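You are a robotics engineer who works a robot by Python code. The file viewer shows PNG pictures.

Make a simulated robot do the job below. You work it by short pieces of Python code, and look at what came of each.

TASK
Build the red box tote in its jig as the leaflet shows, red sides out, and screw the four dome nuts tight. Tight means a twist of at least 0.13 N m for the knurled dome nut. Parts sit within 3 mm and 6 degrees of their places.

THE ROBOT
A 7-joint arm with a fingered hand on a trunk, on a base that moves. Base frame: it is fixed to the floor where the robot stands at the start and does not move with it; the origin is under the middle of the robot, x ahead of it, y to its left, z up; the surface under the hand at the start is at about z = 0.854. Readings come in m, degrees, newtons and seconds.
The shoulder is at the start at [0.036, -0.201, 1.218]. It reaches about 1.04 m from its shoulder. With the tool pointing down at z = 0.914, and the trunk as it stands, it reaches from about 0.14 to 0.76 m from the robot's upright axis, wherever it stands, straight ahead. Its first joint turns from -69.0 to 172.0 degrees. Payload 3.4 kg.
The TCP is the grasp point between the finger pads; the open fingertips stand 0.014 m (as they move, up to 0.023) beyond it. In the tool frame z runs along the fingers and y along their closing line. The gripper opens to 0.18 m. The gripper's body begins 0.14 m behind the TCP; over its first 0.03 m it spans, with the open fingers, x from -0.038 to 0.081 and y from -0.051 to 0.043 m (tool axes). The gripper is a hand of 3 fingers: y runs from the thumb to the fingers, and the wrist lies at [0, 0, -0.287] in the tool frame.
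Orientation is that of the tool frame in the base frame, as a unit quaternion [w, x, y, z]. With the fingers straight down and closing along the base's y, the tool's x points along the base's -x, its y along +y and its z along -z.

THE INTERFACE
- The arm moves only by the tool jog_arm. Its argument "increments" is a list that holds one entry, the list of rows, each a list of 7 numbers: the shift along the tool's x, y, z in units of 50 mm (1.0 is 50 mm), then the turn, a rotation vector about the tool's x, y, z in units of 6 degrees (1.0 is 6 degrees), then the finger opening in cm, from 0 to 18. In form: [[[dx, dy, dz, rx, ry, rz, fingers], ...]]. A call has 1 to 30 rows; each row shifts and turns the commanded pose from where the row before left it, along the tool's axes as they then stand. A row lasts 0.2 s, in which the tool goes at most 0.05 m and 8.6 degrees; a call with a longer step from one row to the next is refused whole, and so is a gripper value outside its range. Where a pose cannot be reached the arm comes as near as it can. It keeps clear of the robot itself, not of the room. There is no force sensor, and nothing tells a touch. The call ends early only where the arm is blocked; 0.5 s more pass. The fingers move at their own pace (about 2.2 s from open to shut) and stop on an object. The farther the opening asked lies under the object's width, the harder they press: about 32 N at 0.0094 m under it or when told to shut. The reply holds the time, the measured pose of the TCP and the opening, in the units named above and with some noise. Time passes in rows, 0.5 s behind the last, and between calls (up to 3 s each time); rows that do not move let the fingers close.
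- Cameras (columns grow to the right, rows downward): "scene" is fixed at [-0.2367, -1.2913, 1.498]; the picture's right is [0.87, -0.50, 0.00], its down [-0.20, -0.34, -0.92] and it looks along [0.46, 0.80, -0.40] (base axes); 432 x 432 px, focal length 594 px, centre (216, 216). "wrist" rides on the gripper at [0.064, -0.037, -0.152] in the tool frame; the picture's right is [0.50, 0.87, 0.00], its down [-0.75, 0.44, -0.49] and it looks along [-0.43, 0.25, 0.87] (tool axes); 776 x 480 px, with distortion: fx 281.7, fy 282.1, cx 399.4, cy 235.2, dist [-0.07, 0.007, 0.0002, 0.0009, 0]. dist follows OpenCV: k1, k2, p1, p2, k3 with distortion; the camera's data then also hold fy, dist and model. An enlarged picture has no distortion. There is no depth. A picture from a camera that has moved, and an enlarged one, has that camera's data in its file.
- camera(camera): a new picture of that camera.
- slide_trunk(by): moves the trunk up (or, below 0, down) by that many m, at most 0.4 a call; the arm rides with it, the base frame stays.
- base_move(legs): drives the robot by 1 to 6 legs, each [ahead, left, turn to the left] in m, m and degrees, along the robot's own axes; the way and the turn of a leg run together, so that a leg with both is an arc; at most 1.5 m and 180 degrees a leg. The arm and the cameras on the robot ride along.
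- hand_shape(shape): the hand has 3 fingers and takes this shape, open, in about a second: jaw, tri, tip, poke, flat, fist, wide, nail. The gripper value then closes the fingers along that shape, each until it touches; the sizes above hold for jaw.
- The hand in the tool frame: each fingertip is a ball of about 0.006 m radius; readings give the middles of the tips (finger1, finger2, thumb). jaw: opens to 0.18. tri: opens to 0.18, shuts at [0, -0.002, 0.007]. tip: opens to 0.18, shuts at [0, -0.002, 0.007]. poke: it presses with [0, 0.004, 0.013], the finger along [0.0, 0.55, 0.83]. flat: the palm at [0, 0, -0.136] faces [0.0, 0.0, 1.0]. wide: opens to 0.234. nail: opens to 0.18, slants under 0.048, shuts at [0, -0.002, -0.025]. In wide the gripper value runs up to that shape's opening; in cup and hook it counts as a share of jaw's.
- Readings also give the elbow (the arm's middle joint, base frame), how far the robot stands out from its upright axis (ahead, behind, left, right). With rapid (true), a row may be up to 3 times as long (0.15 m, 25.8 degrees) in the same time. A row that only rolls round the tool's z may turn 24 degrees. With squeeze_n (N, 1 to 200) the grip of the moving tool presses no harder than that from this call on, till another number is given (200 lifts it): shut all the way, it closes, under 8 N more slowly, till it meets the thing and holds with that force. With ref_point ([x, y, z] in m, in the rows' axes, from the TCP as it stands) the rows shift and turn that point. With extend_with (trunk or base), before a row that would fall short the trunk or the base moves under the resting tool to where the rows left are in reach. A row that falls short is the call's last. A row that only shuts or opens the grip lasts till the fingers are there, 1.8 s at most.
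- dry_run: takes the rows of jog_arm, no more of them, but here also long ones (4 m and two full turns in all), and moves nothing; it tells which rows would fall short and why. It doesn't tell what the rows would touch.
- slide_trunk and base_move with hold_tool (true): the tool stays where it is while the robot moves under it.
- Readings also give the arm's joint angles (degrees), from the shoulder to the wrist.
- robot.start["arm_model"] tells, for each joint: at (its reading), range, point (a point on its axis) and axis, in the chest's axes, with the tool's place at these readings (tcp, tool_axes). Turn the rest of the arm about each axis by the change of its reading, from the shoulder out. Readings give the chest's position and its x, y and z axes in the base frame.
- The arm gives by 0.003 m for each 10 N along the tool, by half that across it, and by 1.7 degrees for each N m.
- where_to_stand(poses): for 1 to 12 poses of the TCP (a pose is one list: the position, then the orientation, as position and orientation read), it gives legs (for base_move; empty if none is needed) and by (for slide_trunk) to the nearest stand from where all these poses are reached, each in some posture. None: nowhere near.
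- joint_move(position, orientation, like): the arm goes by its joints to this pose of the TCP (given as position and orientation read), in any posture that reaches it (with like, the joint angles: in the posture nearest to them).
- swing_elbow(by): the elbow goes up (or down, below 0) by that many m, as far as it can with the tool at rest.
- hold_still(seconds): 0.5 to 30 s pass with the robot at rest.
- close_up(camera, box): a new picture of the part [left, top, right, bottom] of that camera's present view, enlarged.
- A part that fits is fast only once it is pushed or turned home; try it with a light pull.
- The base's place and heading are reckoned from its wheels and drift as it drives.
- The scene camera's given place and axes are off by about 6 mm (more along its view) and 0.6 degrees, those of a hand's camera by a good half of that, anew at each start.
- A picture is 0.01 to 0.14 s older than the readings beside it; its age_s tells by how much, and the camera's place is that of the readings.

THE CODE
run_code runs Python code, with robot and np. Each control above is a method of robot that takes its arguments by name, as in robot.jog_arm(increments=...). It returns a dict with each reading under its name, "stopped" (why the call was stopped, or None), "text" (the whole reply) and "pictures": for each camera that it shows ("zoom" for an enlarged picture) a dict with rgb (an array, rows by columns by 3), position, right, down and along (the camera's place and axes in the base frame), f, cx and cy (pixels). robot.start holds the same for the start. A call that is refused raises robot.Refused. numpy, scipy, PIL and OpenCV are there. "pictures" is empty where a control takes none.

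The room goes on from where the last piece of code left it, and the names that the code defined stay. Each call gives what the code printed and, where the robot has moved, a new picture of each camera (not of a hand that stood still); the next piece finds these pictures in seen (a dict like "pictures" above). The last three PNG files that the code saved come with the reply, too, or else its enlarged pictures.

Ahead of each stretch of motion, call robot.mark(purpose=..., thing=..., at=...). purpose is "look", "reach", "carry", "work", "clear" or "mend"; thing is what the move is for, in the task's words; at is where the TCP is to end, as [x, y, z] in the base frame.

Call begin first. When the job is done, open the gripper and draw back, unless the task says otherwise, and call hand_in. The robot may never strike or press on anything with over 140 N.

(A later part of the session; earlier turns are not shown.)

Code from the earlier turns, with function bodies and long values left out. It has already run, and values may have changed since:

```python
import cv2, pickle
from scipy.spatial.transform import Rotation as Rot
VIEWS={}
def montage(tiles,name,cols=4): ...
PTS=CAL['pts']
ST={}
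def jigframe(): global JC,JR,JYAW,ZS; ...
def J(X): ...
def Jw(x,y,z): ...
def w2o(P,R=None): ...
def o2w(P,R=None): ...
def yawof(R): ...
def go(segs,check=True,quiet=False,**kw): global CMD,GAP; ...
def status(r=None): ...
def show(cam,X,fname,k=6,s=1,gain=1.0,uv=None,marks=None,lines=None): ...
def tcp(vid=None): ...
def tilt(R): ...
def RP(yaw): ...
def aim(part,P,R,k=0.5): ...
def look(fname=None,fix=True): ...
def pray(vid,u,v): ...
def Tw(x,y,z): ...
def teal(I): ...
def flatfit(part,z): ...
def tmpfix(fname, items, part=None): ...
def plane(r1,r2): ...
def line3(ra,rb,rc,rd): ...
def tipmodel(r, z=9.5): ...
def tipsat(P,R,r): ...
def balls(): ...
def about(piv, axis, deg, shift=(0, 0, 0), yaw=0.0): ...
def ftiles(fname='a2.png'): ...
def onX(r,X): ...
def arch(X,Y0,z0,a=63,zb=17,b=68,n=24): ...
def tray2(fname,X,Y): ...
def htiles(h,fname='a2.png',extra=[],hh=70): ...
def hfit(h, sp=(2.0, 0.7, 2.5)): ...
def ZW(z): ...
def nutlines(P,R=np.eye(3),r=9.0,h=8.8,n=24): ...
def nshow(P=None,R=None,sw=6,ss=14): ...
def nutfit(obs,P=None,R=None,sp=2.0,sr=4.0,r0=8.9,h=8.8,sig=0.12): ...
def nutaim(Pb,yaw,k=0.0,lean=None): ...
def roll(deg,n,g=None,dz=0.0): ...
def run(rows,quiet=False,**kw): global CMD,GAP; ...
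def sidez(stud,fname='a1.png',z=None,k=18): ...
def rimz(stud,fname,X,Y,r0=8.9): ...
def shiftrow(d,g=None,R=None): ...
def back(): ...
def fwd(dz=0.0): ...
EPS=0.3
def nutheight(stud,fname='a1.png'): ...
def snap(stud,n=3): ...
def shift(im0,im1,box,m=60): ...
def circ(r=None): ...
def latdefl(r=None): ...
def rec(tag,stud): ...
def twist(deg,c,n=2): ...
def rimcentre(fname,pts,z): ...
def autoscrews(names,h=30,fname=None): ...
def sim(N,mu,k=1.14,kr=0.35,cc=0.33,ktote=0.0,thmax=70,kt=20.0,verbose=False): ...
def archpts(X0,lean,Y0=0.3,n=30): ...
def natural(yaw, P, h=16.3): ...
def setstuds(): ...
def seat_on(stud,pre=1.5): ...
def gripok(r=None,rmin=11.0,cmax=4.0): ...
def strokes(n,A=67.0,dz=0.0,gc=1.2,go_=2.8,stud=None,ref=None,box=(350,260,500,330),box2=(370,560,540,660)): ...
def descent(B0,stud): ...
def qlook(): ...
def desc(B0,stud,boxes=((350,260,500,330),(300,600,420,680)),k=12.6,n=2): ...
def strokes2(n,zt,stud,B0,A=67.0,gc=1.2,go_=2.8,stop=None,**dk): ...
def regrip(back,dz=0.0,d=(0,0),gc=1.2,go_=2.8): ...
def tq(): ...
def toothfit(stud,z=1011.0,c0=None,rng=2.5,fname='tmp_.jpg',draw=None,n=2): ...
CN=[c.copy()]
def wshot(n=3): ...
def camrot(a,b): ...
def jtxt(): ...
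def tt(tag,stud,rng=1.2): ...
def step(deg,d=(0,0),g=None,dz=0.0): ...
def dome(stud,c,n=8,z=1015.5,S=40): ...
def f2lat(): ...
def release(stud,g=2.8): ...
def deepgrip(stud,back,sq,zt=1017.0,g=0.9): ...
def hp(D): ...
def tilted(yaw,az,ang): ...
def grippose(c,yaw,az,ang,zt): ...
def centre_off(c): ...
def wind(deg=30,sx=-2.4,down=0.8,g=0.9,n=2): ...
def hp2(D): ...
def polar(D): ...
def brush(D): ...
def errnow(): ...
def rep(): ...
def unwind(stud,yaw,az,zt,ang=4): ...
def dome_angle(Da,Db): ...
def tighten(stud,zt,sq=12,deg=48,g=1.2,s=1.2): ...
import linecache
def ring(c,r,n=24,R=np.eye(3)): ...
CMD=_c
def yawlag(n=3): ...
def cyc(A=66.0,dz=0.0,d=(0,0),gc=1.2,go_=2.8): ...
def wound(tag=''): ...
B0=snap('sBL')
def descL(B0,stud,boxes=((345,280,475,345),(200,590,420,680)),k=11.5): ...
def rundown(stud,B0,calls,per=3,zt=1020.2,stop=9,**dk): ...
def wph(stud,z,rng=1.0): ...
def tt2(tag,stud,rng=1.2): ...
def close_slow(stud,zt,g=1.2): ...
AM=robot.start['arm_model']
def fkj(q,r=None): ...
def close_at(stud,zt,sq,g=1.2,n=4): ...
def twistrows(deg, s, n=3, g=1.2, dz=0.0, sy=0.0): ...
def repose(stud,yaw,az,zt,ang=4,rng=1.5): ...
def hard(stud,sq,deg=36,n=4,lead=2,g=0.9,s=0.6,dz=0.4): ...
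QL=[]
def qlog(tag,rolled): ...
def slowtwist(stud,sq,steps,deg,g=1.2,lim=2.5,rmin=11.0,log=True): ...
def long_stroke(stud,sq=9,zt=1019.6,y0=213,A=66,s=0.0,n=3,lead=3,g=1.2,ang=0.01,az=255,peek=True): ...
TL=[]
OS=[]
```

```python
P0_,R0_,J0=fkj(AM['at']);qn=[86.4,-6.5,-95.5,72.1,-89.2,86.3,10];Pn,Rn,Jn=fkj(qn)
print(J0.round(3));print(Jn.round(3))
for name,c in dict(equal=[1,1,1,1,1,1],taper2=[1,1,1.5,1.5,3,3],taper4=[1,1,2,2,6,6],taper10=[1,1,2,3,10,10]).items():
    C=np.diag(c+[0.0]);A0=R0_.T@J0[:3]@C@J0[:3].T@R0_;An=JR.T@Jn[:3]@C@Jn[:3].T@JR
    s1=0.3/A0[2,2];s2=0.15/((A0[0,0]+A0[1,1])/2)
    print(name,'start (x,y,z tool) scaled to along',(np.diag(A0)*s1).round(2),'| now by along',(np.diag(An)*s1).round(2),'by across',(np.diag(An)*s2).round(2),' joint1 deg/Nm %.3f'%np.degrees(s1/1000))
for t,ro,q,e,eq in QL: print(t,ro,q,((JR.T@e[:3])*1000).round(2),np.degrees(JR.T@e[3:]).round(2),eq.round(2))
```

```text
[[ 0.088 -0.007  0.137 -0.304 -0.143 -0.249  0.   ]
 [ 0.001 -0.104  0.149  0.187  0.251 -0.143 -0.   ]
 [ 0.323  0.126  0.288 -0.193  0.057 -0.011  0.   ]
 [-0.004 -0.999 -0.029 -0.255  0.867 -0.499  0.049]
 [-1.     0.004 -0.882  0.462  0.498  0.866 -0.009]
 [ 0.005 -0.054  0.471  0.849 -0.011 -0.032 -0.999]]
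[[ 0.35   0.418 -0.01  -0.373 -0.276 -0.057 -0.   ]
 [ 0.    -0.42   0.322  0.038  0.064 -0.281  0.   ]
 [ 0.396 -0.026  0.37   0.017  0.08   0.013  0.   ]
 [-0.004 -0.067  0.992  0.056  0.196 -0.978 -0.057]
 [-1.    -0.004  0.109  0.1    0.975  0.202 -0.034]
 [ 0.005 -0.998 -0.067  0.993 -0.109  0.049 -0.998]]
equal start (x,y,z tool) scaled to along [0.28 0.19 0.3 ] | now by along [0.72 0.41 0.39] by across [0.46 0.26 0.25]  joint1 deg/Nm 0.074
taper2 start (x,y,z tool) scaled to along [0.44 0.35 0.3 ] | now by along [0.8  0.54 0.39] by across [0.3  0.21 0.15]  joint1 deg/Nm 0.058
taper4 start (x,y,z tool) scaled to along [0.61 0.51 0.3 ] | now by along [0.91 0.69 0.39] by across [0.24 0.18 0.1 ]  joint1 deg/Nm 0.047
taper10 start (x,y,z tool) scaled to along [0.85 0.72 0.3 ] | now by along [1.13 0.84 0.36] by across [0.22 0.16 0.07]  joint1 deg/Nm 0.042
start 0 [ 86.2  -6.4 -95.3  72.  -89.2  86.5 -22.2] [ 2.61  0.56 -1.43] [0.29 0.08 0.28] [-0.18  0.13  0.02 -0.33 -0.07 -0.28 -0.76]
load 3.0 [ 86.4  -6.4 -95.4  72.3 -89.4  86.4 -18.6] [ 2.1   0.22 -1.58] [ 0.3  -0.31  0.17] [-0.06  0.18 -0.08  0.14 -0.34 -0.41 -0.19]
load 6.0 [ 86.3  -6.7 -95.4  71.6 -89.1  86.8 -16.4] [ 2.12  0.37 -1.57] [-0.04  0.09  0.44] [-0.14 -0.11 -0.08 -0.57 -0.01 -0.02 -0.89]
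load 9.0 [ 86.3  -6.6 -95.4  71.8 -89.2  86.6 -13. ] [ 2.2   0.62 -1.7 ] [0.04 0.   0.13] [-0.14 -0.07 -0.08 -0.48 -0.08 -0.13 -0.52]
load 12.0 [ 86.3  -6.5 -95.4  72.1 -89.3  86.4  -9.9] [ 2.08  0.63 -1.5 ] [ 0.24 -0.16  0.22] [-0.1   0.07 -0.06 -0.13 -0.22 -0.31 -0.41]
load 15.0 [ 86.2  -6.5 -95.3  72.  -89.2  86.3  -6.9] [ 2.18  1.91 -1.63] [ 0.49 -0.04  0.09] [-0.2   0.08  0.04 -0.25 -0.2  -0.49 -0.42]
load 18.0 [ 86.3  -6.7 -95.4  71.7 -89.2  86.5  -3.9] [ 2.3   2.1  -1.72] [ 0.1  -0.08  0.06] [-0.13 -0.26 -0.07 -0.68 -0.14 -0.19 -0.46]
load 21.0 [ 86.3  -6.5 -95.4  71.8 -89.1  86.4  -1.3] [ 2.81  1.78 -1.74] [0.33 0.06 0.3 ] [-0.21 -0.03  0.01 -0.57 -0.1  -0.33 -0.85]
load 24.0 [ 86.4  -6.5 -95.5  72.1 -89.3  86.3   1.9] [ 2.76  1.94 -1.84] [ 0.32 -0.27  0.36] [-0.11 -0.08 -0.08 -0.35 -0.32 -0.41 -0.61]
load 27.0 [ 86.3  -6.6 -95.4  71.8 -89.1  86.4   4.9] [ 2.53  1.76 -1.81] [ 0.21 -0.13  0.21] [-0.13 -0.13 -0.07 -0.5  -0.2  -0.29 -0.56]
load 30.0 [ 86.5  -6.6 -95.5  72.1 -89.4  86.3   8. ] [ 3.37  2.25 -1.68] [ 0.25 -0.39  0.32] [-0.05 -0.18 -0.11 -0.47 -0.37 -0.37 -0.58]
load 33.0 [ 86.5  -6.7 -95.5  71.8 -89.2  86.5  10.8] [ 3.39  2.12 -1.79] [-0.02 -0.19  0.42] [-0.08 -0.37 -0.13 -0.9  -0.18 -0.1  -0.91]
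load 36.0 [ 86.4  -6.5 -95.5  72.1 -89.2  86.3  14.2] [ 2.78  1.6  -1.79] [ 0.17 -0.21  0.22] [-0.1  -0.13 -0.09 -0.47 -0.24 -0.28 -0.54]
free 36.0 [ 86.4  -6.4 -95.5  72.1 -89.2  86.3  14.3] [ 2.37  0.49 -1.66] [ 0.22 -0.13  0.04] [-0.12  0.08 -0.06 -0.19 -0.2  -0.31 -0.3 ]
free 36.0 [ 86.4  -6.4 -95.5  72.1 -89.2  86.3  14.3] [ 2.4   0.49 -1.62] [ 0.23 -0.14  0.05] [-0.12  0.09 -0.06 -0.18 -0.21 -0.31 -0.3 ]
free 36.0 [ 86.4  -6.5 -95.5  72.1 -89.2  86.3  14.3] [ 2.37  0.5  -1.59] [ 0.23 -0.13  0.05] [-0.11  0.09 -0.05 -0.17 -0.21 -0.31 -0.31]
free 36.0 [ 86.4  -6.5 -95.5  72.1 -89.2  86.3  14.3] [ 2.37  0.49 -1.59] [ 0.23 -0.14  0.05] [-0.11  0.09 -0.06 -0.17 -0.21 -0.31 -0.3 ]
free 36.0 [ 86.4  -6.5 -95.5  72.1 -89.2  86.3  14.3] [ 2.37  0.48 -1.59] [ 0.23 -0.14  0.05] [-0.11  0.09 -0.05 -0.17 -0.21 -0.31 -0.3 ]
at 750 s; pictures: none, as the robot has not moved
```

```python
for i in range(195,236):
    v='w%d'%i
    if v in VIEWS:
        Pm,Rm=tcp(v);print(v,J(Pm).round(2),'%.1f'%((yawof(Rm)-JYAW)%360),tilt(Rm))
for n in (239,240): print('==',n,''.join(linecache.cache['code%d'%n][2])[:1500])
```

```text
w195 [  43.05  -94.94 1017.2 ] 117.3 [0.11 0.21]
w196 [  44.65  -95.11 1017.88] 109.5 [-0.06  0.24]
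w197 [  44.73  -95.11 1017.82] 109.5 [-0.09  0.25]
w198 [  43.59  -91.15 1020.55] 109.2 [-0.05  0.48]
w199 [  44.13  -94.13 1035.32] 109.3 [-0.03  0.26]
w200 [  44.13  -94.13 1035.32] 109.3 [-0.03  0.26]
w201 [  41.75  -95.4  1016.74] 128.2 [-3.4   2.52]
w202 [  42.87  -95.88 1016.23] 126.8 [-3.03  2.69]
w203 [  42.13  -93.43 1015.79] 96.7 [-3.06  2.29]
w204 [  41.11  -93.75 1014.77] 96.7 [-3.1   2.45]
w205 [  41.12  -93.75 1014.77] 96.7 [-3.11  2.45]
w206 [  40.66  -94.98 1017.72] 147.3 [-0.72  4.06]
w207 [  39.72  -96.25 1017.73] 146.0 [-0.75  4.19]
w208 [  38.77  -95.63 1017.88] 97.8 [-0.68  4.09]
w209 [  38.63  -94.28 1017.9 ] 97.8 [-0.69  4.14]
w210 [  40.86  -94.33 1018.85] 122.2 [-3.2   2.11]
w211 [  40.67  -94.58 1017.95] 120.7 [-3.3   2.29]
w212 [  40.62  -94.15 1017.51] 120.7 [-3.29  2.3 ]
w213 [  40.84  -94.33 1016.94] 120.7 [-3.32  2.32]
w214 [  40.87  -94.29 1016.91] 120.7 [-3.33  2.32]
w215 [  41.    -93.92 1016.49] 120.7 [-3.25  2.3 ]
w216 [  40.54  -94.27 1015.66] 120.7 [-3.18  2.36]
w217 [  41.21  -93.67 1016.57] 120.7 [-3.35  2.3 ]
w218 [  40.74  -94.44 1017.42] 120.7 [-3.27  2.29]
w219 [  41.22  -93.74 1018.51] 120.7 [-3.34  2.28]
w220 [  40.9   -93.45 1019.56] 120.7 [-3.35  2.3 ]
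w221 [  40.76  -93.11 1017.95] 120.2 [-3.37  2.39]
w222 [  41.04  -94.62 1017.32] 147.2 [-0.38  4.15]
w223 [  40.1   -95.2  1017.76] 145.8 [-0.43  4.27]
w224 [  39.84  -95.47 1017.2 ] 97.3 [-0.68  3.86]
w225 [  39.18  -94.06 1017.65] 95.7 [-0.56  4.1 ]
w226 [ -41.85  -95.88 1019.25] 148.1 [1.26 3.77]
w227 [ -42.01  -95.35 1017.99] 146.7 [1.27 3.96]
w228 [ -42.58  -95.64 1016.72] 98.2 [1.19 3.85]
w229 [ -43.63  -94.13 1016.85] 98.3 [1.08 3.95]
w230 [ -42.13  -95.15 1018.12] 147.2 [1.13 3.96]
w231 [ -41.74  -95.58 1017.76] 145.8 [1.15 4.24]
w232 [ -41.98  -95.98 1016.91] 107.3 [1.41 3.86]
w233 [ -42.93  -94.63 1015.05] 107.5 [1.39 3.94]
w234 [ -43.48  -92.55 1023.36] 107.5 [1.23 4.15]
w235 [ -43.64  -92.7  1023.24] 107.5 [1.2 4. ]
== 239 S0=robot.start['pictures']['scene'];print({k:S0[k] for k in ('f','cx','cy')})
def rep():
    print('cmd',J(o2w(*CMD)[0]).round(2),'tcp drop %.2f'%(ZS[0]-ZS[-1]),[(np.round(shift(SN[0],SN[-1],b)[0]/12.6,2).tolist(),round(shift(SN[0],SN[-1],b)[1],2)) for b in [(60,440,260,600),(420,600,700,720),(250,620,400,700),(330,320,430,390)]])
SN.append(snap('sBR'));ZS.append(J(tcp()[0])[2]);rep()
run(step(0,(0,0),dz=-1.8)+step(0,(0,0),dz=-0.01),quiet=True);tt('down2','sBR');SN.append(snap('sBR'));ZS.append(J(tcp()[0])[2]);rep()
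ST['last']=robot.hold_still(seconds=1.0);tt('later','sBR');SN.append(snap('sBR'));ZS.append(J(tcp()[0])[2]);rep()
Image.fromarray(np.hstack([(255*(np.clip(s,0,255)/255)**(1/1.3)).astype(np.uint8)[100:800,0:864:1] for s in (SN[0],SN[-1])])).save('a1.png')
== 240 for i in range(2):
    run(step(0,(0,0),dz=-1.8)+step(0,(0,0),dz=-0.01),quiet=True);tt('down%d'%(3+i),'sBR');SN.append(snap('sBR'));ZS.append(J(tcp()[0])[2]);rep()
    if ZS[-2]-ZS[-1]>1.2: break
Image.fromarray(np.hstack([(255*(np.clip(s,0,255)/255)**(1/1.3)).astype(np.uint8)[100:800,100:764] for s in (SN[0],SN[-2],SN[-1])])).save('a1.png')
at 750 s; pictures: none, as the robot has not moved
```

```python
TL=[]
repose('sBL',207,255,1018.2)
if close_at('sBL',1018.0,7.5):
    hard('sBL',15,deg=54,n=6,lead=2,g=1.1,s=0.0,dz=0.4)
montage(TL,'a2.png',3)
```

```text
open  t 751.2 tcp [  39.3   96.7 1018.2] yaw 207.2 lag 0.26 | nut [40.  94.9] tool [0.1 1.5] ph 3.2 (65) | r 20.9 f2 0.46 [[20.6, 0.6, 7.1], [20.2, 0.1, 8.0], [21.7, 0.5, 6.8]]
shut  t 753.3 tcp [  38.5   96.6 1017.7] yaw 205.6 lag 0.14 | nut [40.  94.9] tool [0.9 1.9] ph 2.9 (43) | r 13.4 f2 1.32 [[15.2, -0.3, 7.7], [12.5, 2.1, 7.7], [11.8, -0.0, 5.8]]
15N   t 756.8 tcp [  39.2   96.1 1018. ] yaw 151.0 lag 0.05 | nut [41.2 95.1] tool [ 2.1 -0.6] ph 3.0 (71) | r 17.4 f2 -4.00 [[18.4, -4.4, 7.7], [16.5, -5.8, 6.0], [16.1, -0.1, 4.8]]
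at 757 s; pictures: scene, wrist, a2.png
```

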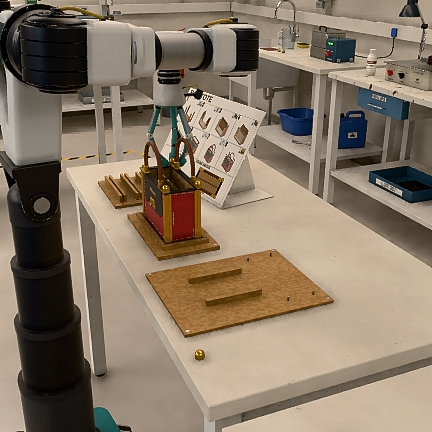

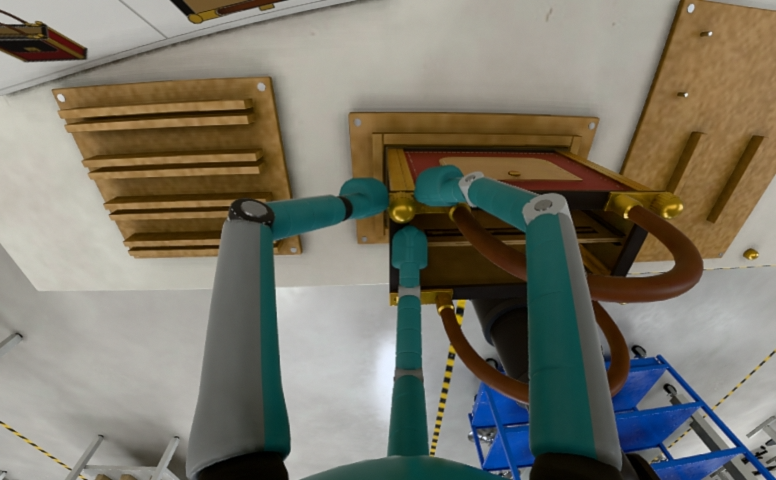

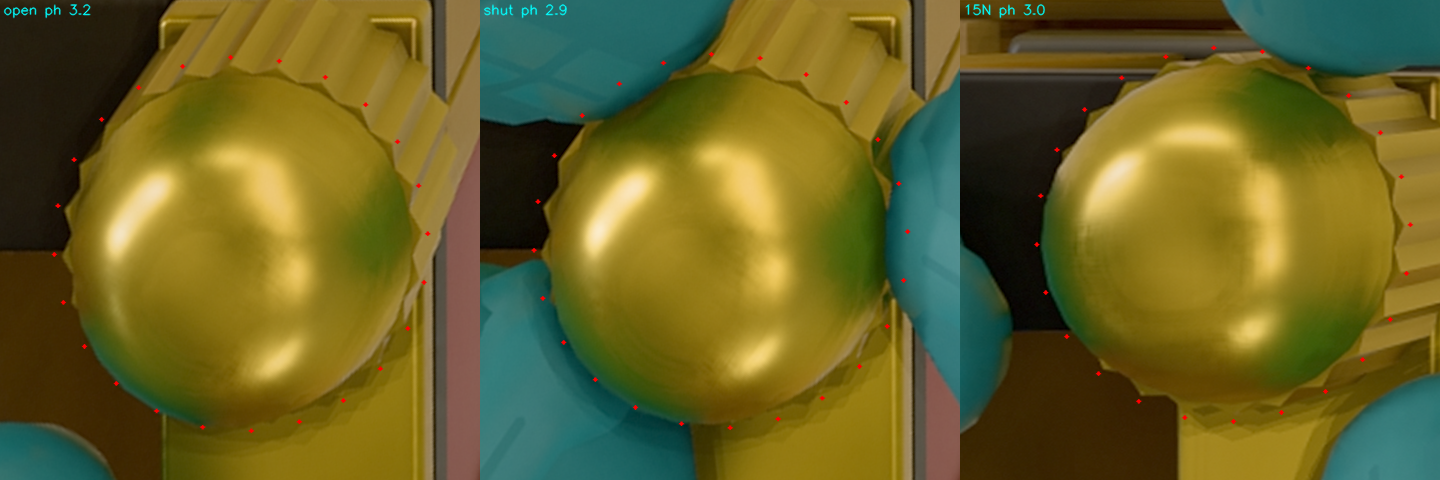

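```python
ST['last']=robot.hold_still(seconds=0.5);tt2('rest','sBL');status()
sidez('sBL','a1.png');show('wrist',PTS['sBL'],'a2.png',k=4,s=1.5,gain=1.4)
```

```text
rest  t 757.3 tcp [  39.3   96.1 1018. ] yaw 151.0 lag 0.06 | nut [41.2 95.1] tool [ 2.1 -0.6] ph 3.0 (71) | r 17.5 f2 -3.97 [[18.4, -4.9, 7.1], [16.5, -5.8, 6.0], [16.1, -0.1, 4.8]]
t 757.3 jig [  38.    94.8 1018.2] yaw 151.01 err mm [ 1.3 -0.  -0.8] err deg [0.23 0.13 0.08] gap 0.0271 q [86.6, -7.8, -95.5, 72.1, -91.1, 87.9, 26.3] 
   tips [[18.4, 5.0, 7.1], [-11.4, 13.3, 6.0], [-0.1, -16.1, 4.8]] base [-0.0031, -0.1417, -0.2] chest [0.0047, -0.1426, 1.3699]
at 757 s; pictures: scene, wrist, a1.png, a2.png
```

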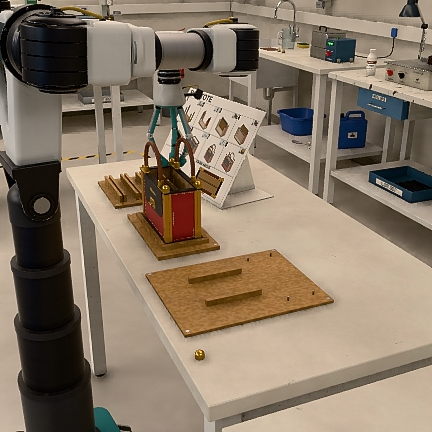

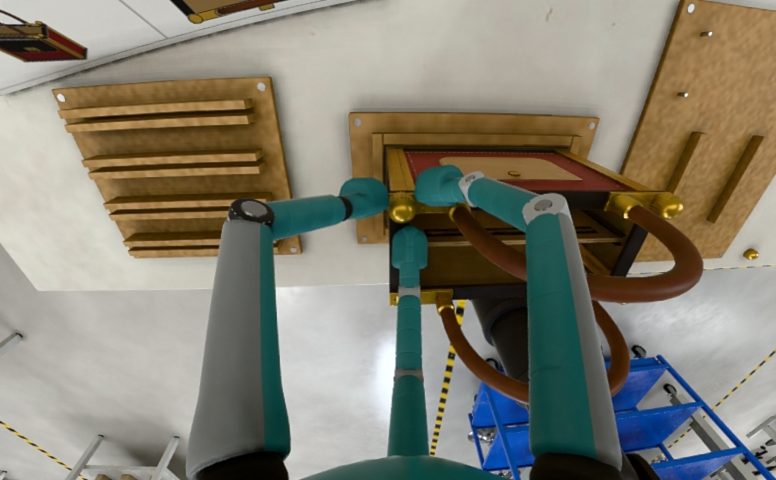

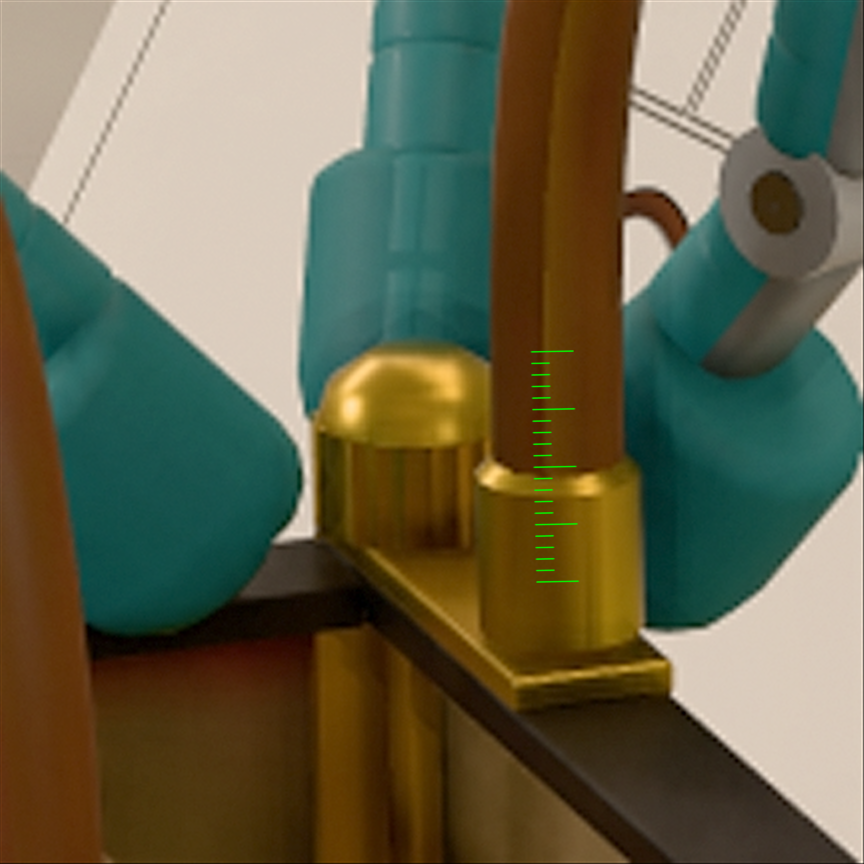

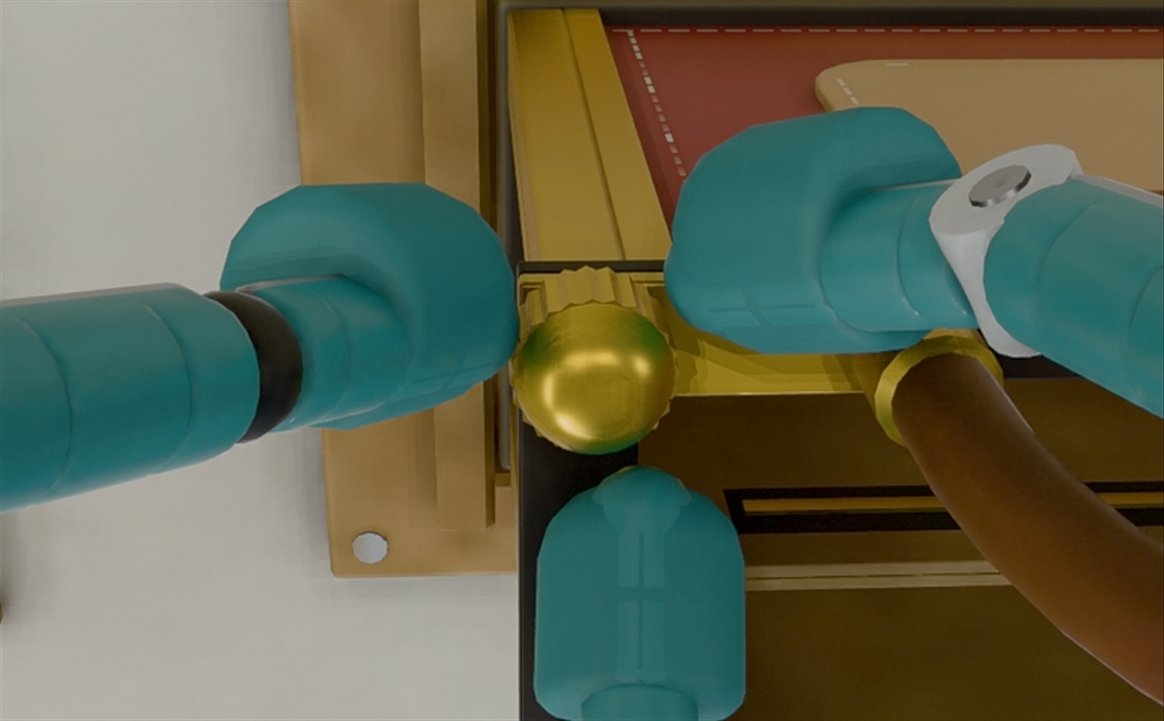

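```python
TL=[]
def repose(stud,yaw,az,zt,ang=4,rng=1.5,g=None):
    P,R=grippose(CN[0],yaw,az,ang,zt);e=errnow()
    dy=abs((yawof(R)-yawof(o2w(*CMD)[1])+180)%360-180)
    seg=dict(P=P-0.8*e,R=R,n=1 if dy<15 else 2 if dy<50 else 3,ease=False)
    if g is not None: seg['g']=g
    go([seg],quiet=True,rapid=True);return tt2('open',stud,rng=rng)
run([[0,0,0,0,0,0,3.3]],quiet=True);print(circ(),latdefl())
repose('sBL',198,215,1017.0,g=2.9)
def hard(stud,sq,deg=36,n=4,lead=2,g=0.9,s=0.6,dz=0.4,dwell=0,go_=3.3,sy=0.0):
    rows=[[0,0,dz/lead/50,0,0,EPS/6,g]]*lead+twistrows(deg,s,n,g,sy=sy)+[[0,0,0,0,0,EPS/6,g]]*dwell+[[0,0,0,0,0,0,go_]]
    t0=ST['last']['clock'];r=run(rows,quiet=True,squeeze_n=sq,rapid=True);print('opening took %.1f s'%(r['clock']-t0-0.5-0.2*(len(rows)-1)))
    if circ()[1]<18.5: ST['last']=robot.hold_still(seconds=0.5)
    return tt2('%gN'%sq,stud,rng=2.4)
if close_at('sBL',1016.8,7.5):
    hard('sBL',24,deg=30,n=3,lead=2,g=0.9,s=2.4,dz=0.6,dwell=1)
montage(TL,'a2.png',3)
```

```text
(array([1.0618, 0.2354]), np.float64(22.97010030446957)) [[24.0, -1.0, 7.7], [22.2, -0.6, 6.3], [22.7, -0.2, 7.4]]
open  t 759.2 tcp [  40.2   96.3 1016.7] yaw 198.2 lag 0.24 | nut [41.1 94.9] tool [0.8 1.5] ph 2.2 (67) | r 23.0 f2 0.14 [[23.0, 0.1, 8.0], [23.4, -0.6, 7.3], [22.5, -0.0, 8.0]]
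shut  t 760.7 tcp [  40.7   95.9 1016.3] yaw 196.6 lag 0.17 | nut [40.9 95.1] tool [0.3 0.8] ph 2.9 (52) | r 12.8 f2 0.32 [[14.2, -0.2, 7.0], [12.6, 0.6, 7.3], [11.4, -0.3, 7.8]]
opening took 0.8 s
24N   t 763.2 tcp [  38.1   96.4 1016.2] yaw 165.7 lag 0.21 | nut [40.5 95.1] tool [2.9 0.4] ph 3.3 (68) | r 22.3 f2 -0.25 [[22.7, -0.7, 7.1], [22.3, -1.2, 7.3], [21.9, -0.2, 6.6]]
at 763 s; pictures: scene, wrist, a2.png
```

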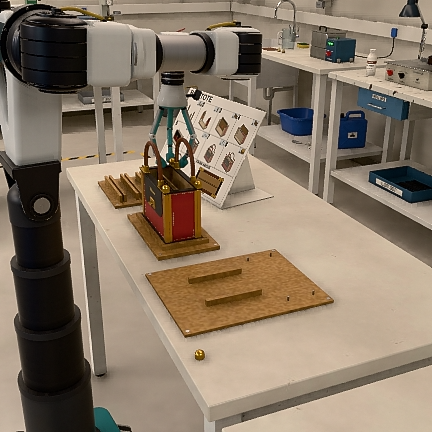

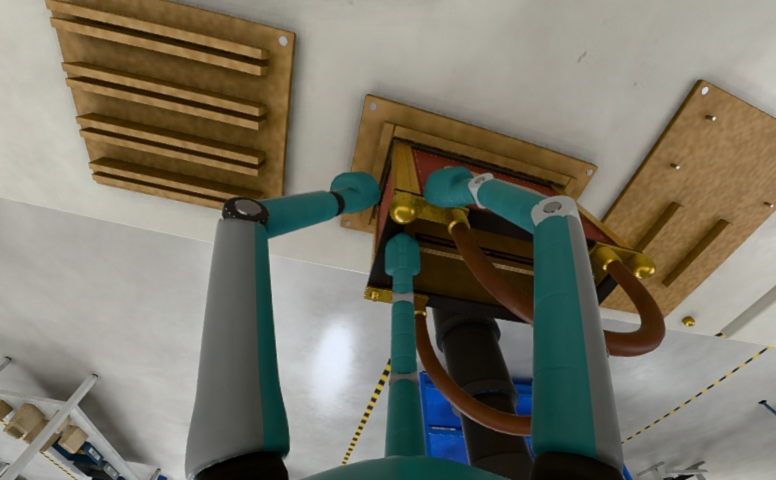

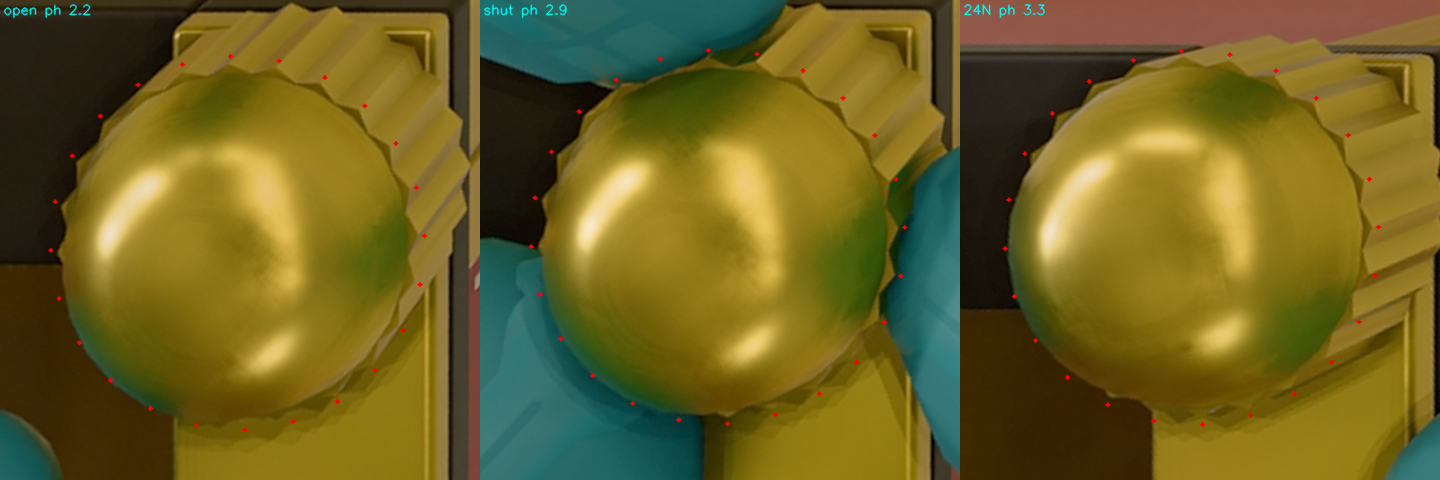

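```python
TL=[]
repose('sBL',204,240,1017.6,g=2.9)
if close_at('sBL',1017.4,7.5):
    hard('sBL',22,deg=50,n=3,lead=2,g=0.9,s=2.5,dz=0.6,dwell=0)
status()
montage(TL,'a2.png',3);show('scene',Jw(0,0,930),'a1.png',k=3.2,s=2,gain=1.3)
```

```text
open  t 764.2 tcp [  39.8   96.9 1017.4] yaw 204.1 lag 0.19 | nut [40.6 94.8] tool [0.2 2. ] ph 2.9 (64) | r 20.3 f2 0.14 [[20.5, 0.9, 6.5], [20.8, -0.0, 6.2], [19.7, 0.2, 7.1]]
shut  t 765.7 tcp [  39.8   96.4 1017.1] yaw 202.6 lag 0.15 | nut [40.7 95.2] tool [0.7 1.2] ph 3.2 (44) | r 13.5 f2 1.10 [[14.6, -0.3, 6.1], [13.3, 2.3, 6.9], [12.1, -0.1, 6.2]]
opening took 0.5 s
22N   t 767.7 tcp [  38.7   96.3 1016.2] yaw 151.9 lag 0.04 | nut [41.6 95.1] tool [ 3.1 -0.7] ph 2.5 (73) | r 23.0 f2 -0.60 [[24.5, -0.9, 7.8], [21.7, -0.2, 6.6], [22.7, 0.2, 7.5]]
t 767.7 jig [  36.7   95.7 1016.3] yaw 152.07 err mm [ 1.  -0.3 -1.6] err deg [ 0.2  -0.11  0.18] gap 0.0349 q [86.4, -7.5, -95.6, 72.0, -90.5, 87.3, 24.9] 
   tips [[21.7, 11.5, 7.8], [-18.7, 11.0, 6.6], [0.2, -22.7, 7.5]] base [-0.0031, -0.1419, -0.2] chest [0.0049, -0.142, 1.3693]
at 768 s; pictures: scene, wrist, a2.png, a1.png
```

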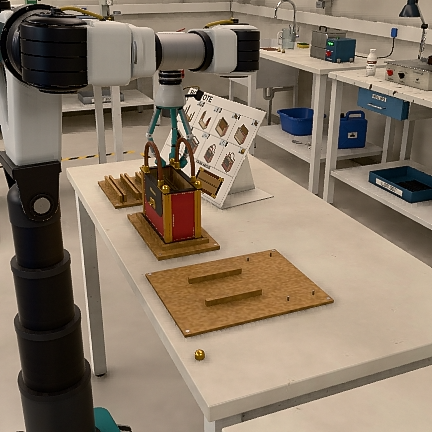

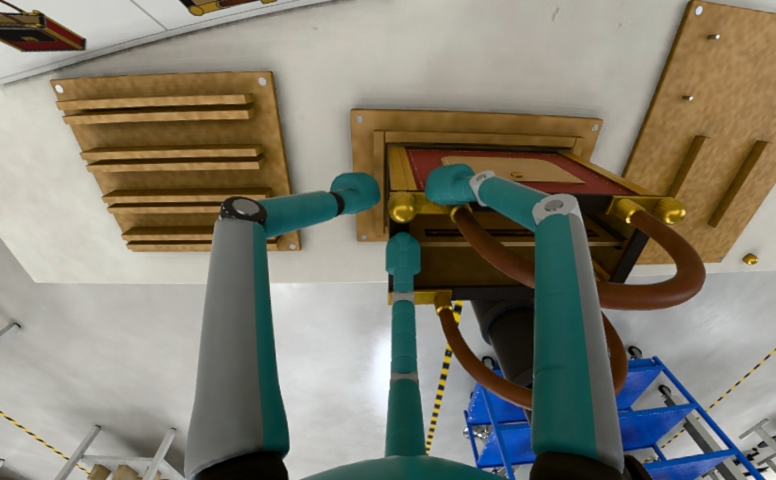

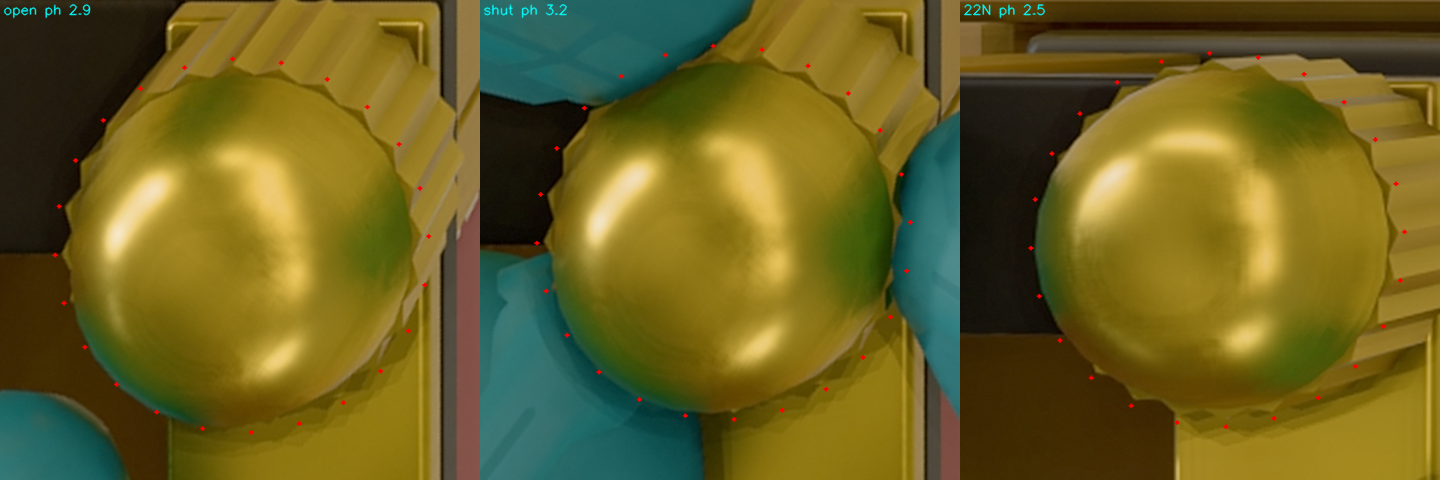

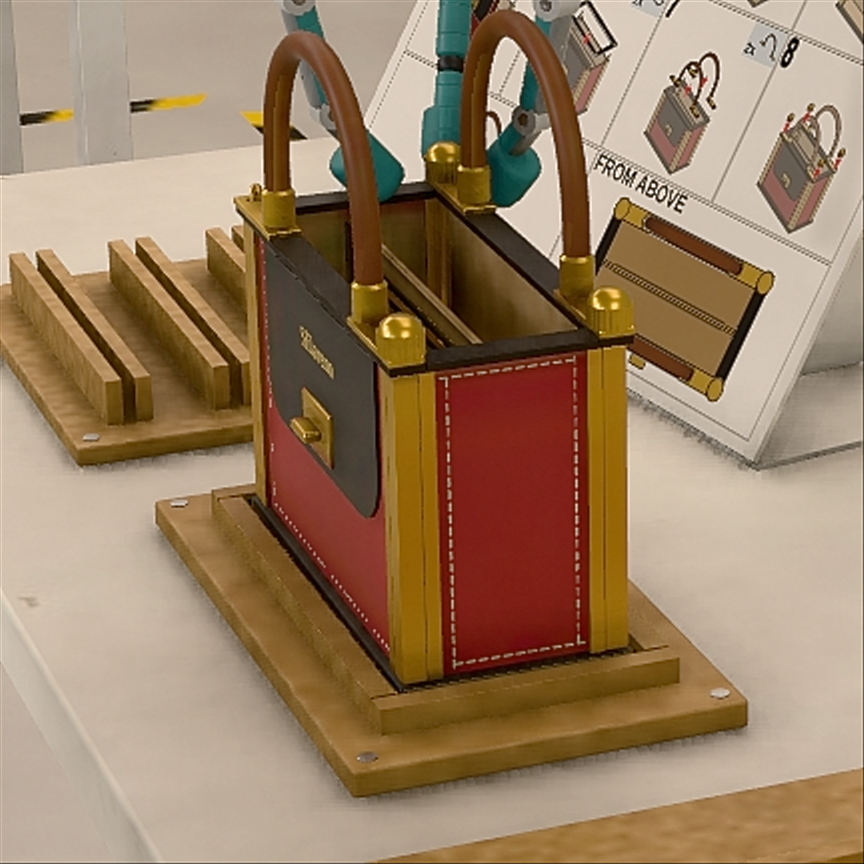

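```python
TL=[]
def firm(stud,sq=22,steps=3,deg=8.0,g=0.9,wait=2,comp=1.0,rmin=9.6):
    c0=CN[0].copy()
    run(roll(EPS*wait,wait,g),quiet=True,squeeze_n=sq);tt2('%g'%sq,stud)
    for i in range(steps):
        L=latdefl()
        if circ()[1]<rmin or abs(L[0][1]-L[1][1])>7 or np.linalg.norm(c0-CN[0])>2.6: print('enough');break
        d=np.clip((c0-CN[0])*comp,-1.2,1.2);row=step(deg,d,g=g);row[0][0]-=0.6/50
        run(row,quiet=True,rapid=True);tt2('+%d'%(deg*(i+1)),stud,rng=1.5)
    y0=yawof(tcp()[1]);P0=J(tcp()[0]);t0=ST['last']['clock']
    run([[0,0,0,0,0,0,3.3]],quiet=True)
    if circ()[1]<18.5: ST['last']=robot.hold_still(seconds=0.5)
    ph=tt2('let go',stud,rng=2.4);dy=(y0-yawof(tcp()[1])+180)%360-180;dP=P0-J(tcp()[0])
    print('   opening %.1f s; spring-back %.2f deg, shift %s -> %.2f N m'%(ST['last']['clock']-t0-0.5,dy,dP.round(1),(dy+0.075*dP[0]-0.025*dP[1])/1.7));return ph
repose('sBL',197,215,1016.9,g=2.9)
if close_at('sBL',1016.8,7.5): firm('sBL',22)
montage(TL,'a2.png',4)
```

```text
open  t 768.7 tcp [  41.1   97.1 1016.5] yaw 197.0 lag 0.03 | nut [41.6 95.1] tool [0.3 2. ] ph 1.6 (66) | r 23.1 f2 -0.17 [[22.9, -0.4, 8.1], [23.2, 0.0, 7.4], [23.3, 0.4, 8.0]]
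shut  t 770.1 tcp [  40.4   96.1 1016.5] yaw 195.7 lag 0.25 | nut [41.5 95.1] tool [1.1 1.2] ph 2.4 (47) | r 13.1 f2 0.14 [[15.3, -0.4, 6.4], [11.6, -0.5, 6.3], [12.2, -0.1, 5.6]]
22    t 771.0 tcp [  40.5   96.1 1016.3] yaw 195.1 lag 0.29 | nut [41.7 95.2] tool [1.2 1.1] ph 1.7 (40) | r 12.1 f2 0.32 [[13.9, 0.1, 6.4], [11.3, 0.4, 6.3], [10.9, -0.2, 6.2]]
+8    t 771.8 tcp [  39.6   96.  1016.4] yaw 186.8 lag -0.00 | nut [41.5 94.9] tool [2.1 1.1] ph 2.8 (40) | r 12.3 f2 -1.45 [[15.1, -1.3, 6.7], [10.4, -1.8, 6.7], [10.9, -0.2, 6.2]]
+16   t 772.7 tcp [  39.    96.3 1016.5] yaw 179.3 lag 0.47 | nut [41.8 95.2] tool [3.  0.8] ph 2.0 (37) | r 11.5 f2 -2.23 [[14.0, -2.7, 7.6], [8.9, -2.7, 5.6], [10.9, -0.2, 6.2]]
+24   t 773.7 tcp [  39.2   95.7 1017.7] yaw 171.0 lag 0.18 | nut [43.5 97. ] tool [ 4.3 -2.2] ph 7.2 (5) | r 18.4 f2 3.66 [[-19.4, 7.6, -7.8], [-19.1, 10.0, -6.1], [-11.8, 0.7, -2.3]]
let go t 777.9 tcp [  39.4   95.7 1017.2] yaw 171.0 lag 0.18 | nut [41.  99.4] tool [ 1.3 -4.1] ph 9.4 (16) | r 22.3 f2 -0.07 [[23.0, 0.7, 8.1], [21.1, -0.4, 6.8], [22.7, 0.1, 7.7]]
   opening 3.7 s; spring-back 0.00 deg, shift [-0.3  0.   0.5] -> -0.01 N m
at 778 s; pictures: scene, wrist, a2.png
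```

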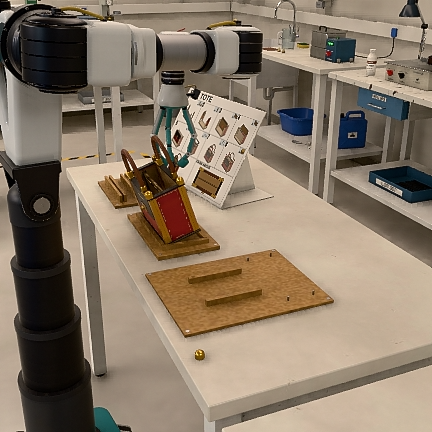

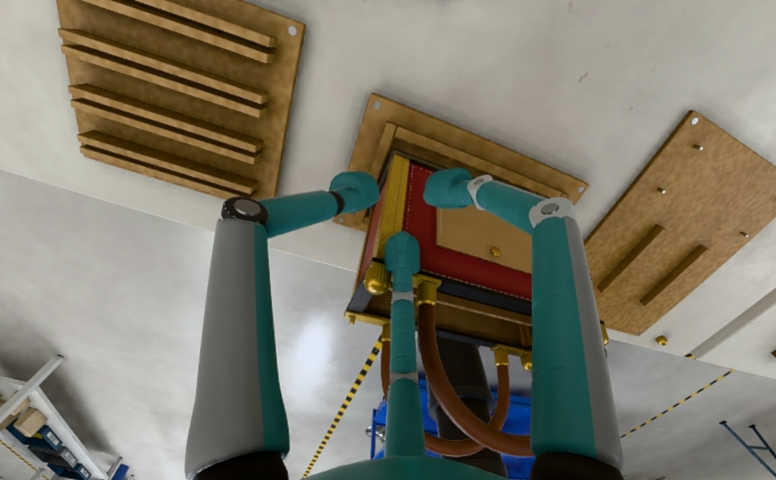

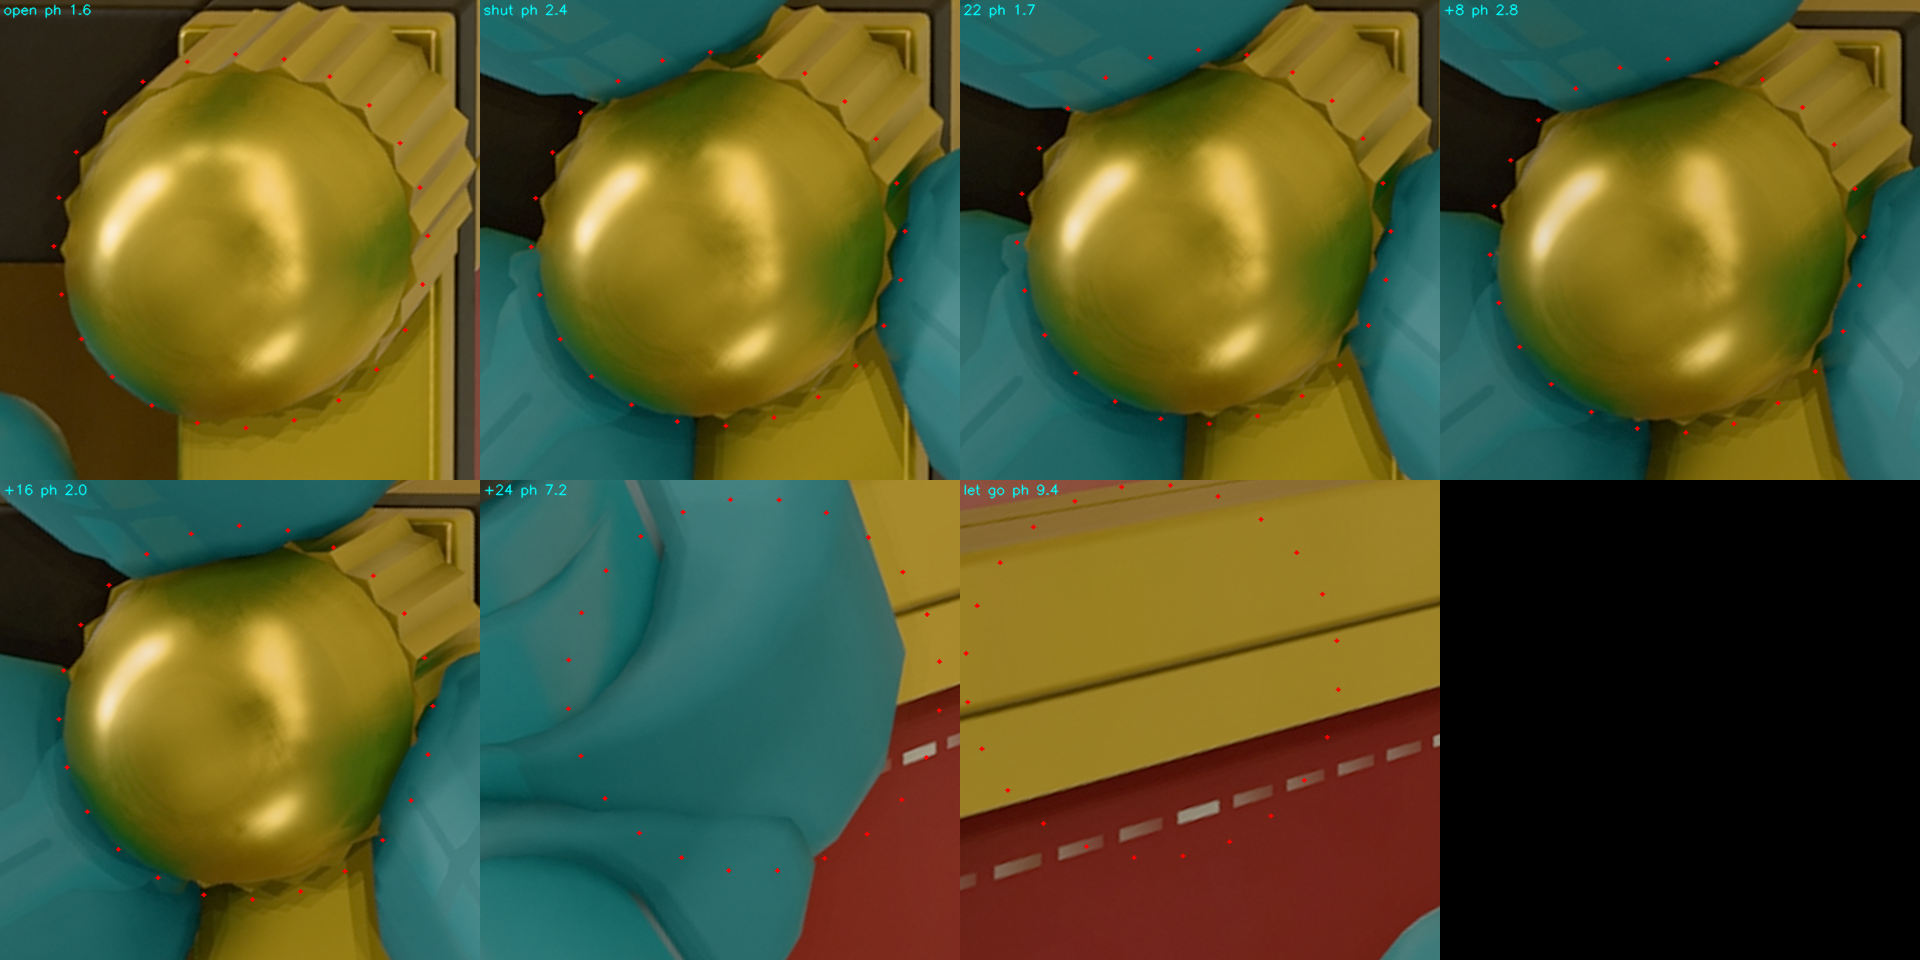

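```python
look();status();print([J(b).round(1) for b in balls()])
show('scene',Jw(-25,0,965),'a1.png',k=3.2,s=2.4,gain=1.3)
show('scene',Jw(0,-100,870),'a2.png',k=7,s=2.2,gain=1.5)
show('wrist',Jw(10,60,960),'a3.png',k=2.0,s=1.8,gain=1.4)
```

```text
w332 corr [ 1.31 -0.21  0.83 -0.06  0.09  0.  ] {'tFR': [0.9, 0.1], 'tBL': [-0.5, 0.0], 'jBR': [-0.5, 0.5], 'jFL': [0.5, 0.2], 'rBR': [-0.2, -0.7], 'jBL': [0.2, 0.0]} 
  tcp [  39.4   95.7 1017.2] yaw 171.01 tilt [-3.08 -2.1 ] | cmd [  36.2   94.9 1018.6] 170.83 [-3.27 -2.29]
t 777.9 jig [  38.    94.2 1018.1] yaw 170.98 err mm [ 1.8 -0.7 -0.5] err deg [ 0.05 -0.26  0.15] gap 0.0321 q [86.0, -6.4, -95.1, 72.3, -89.7, 86.6, 4.9] 
   tips [[19.6, 12.1, 8.1], [-18.1, 10.9, 6.8], [0.1, -22.7, 7.7]] base [-0.0032, -0.1417, -0.2] chest [0.005, -0.142, 1.3693]
[array([  56.4,   80.3, 1006.5]), array([  19.4,   87.4, 1009.5]), array([  42.5,  117.7, 1006.2])]
at 778 s; pictures: a1.png, a2.png, a3.png
```

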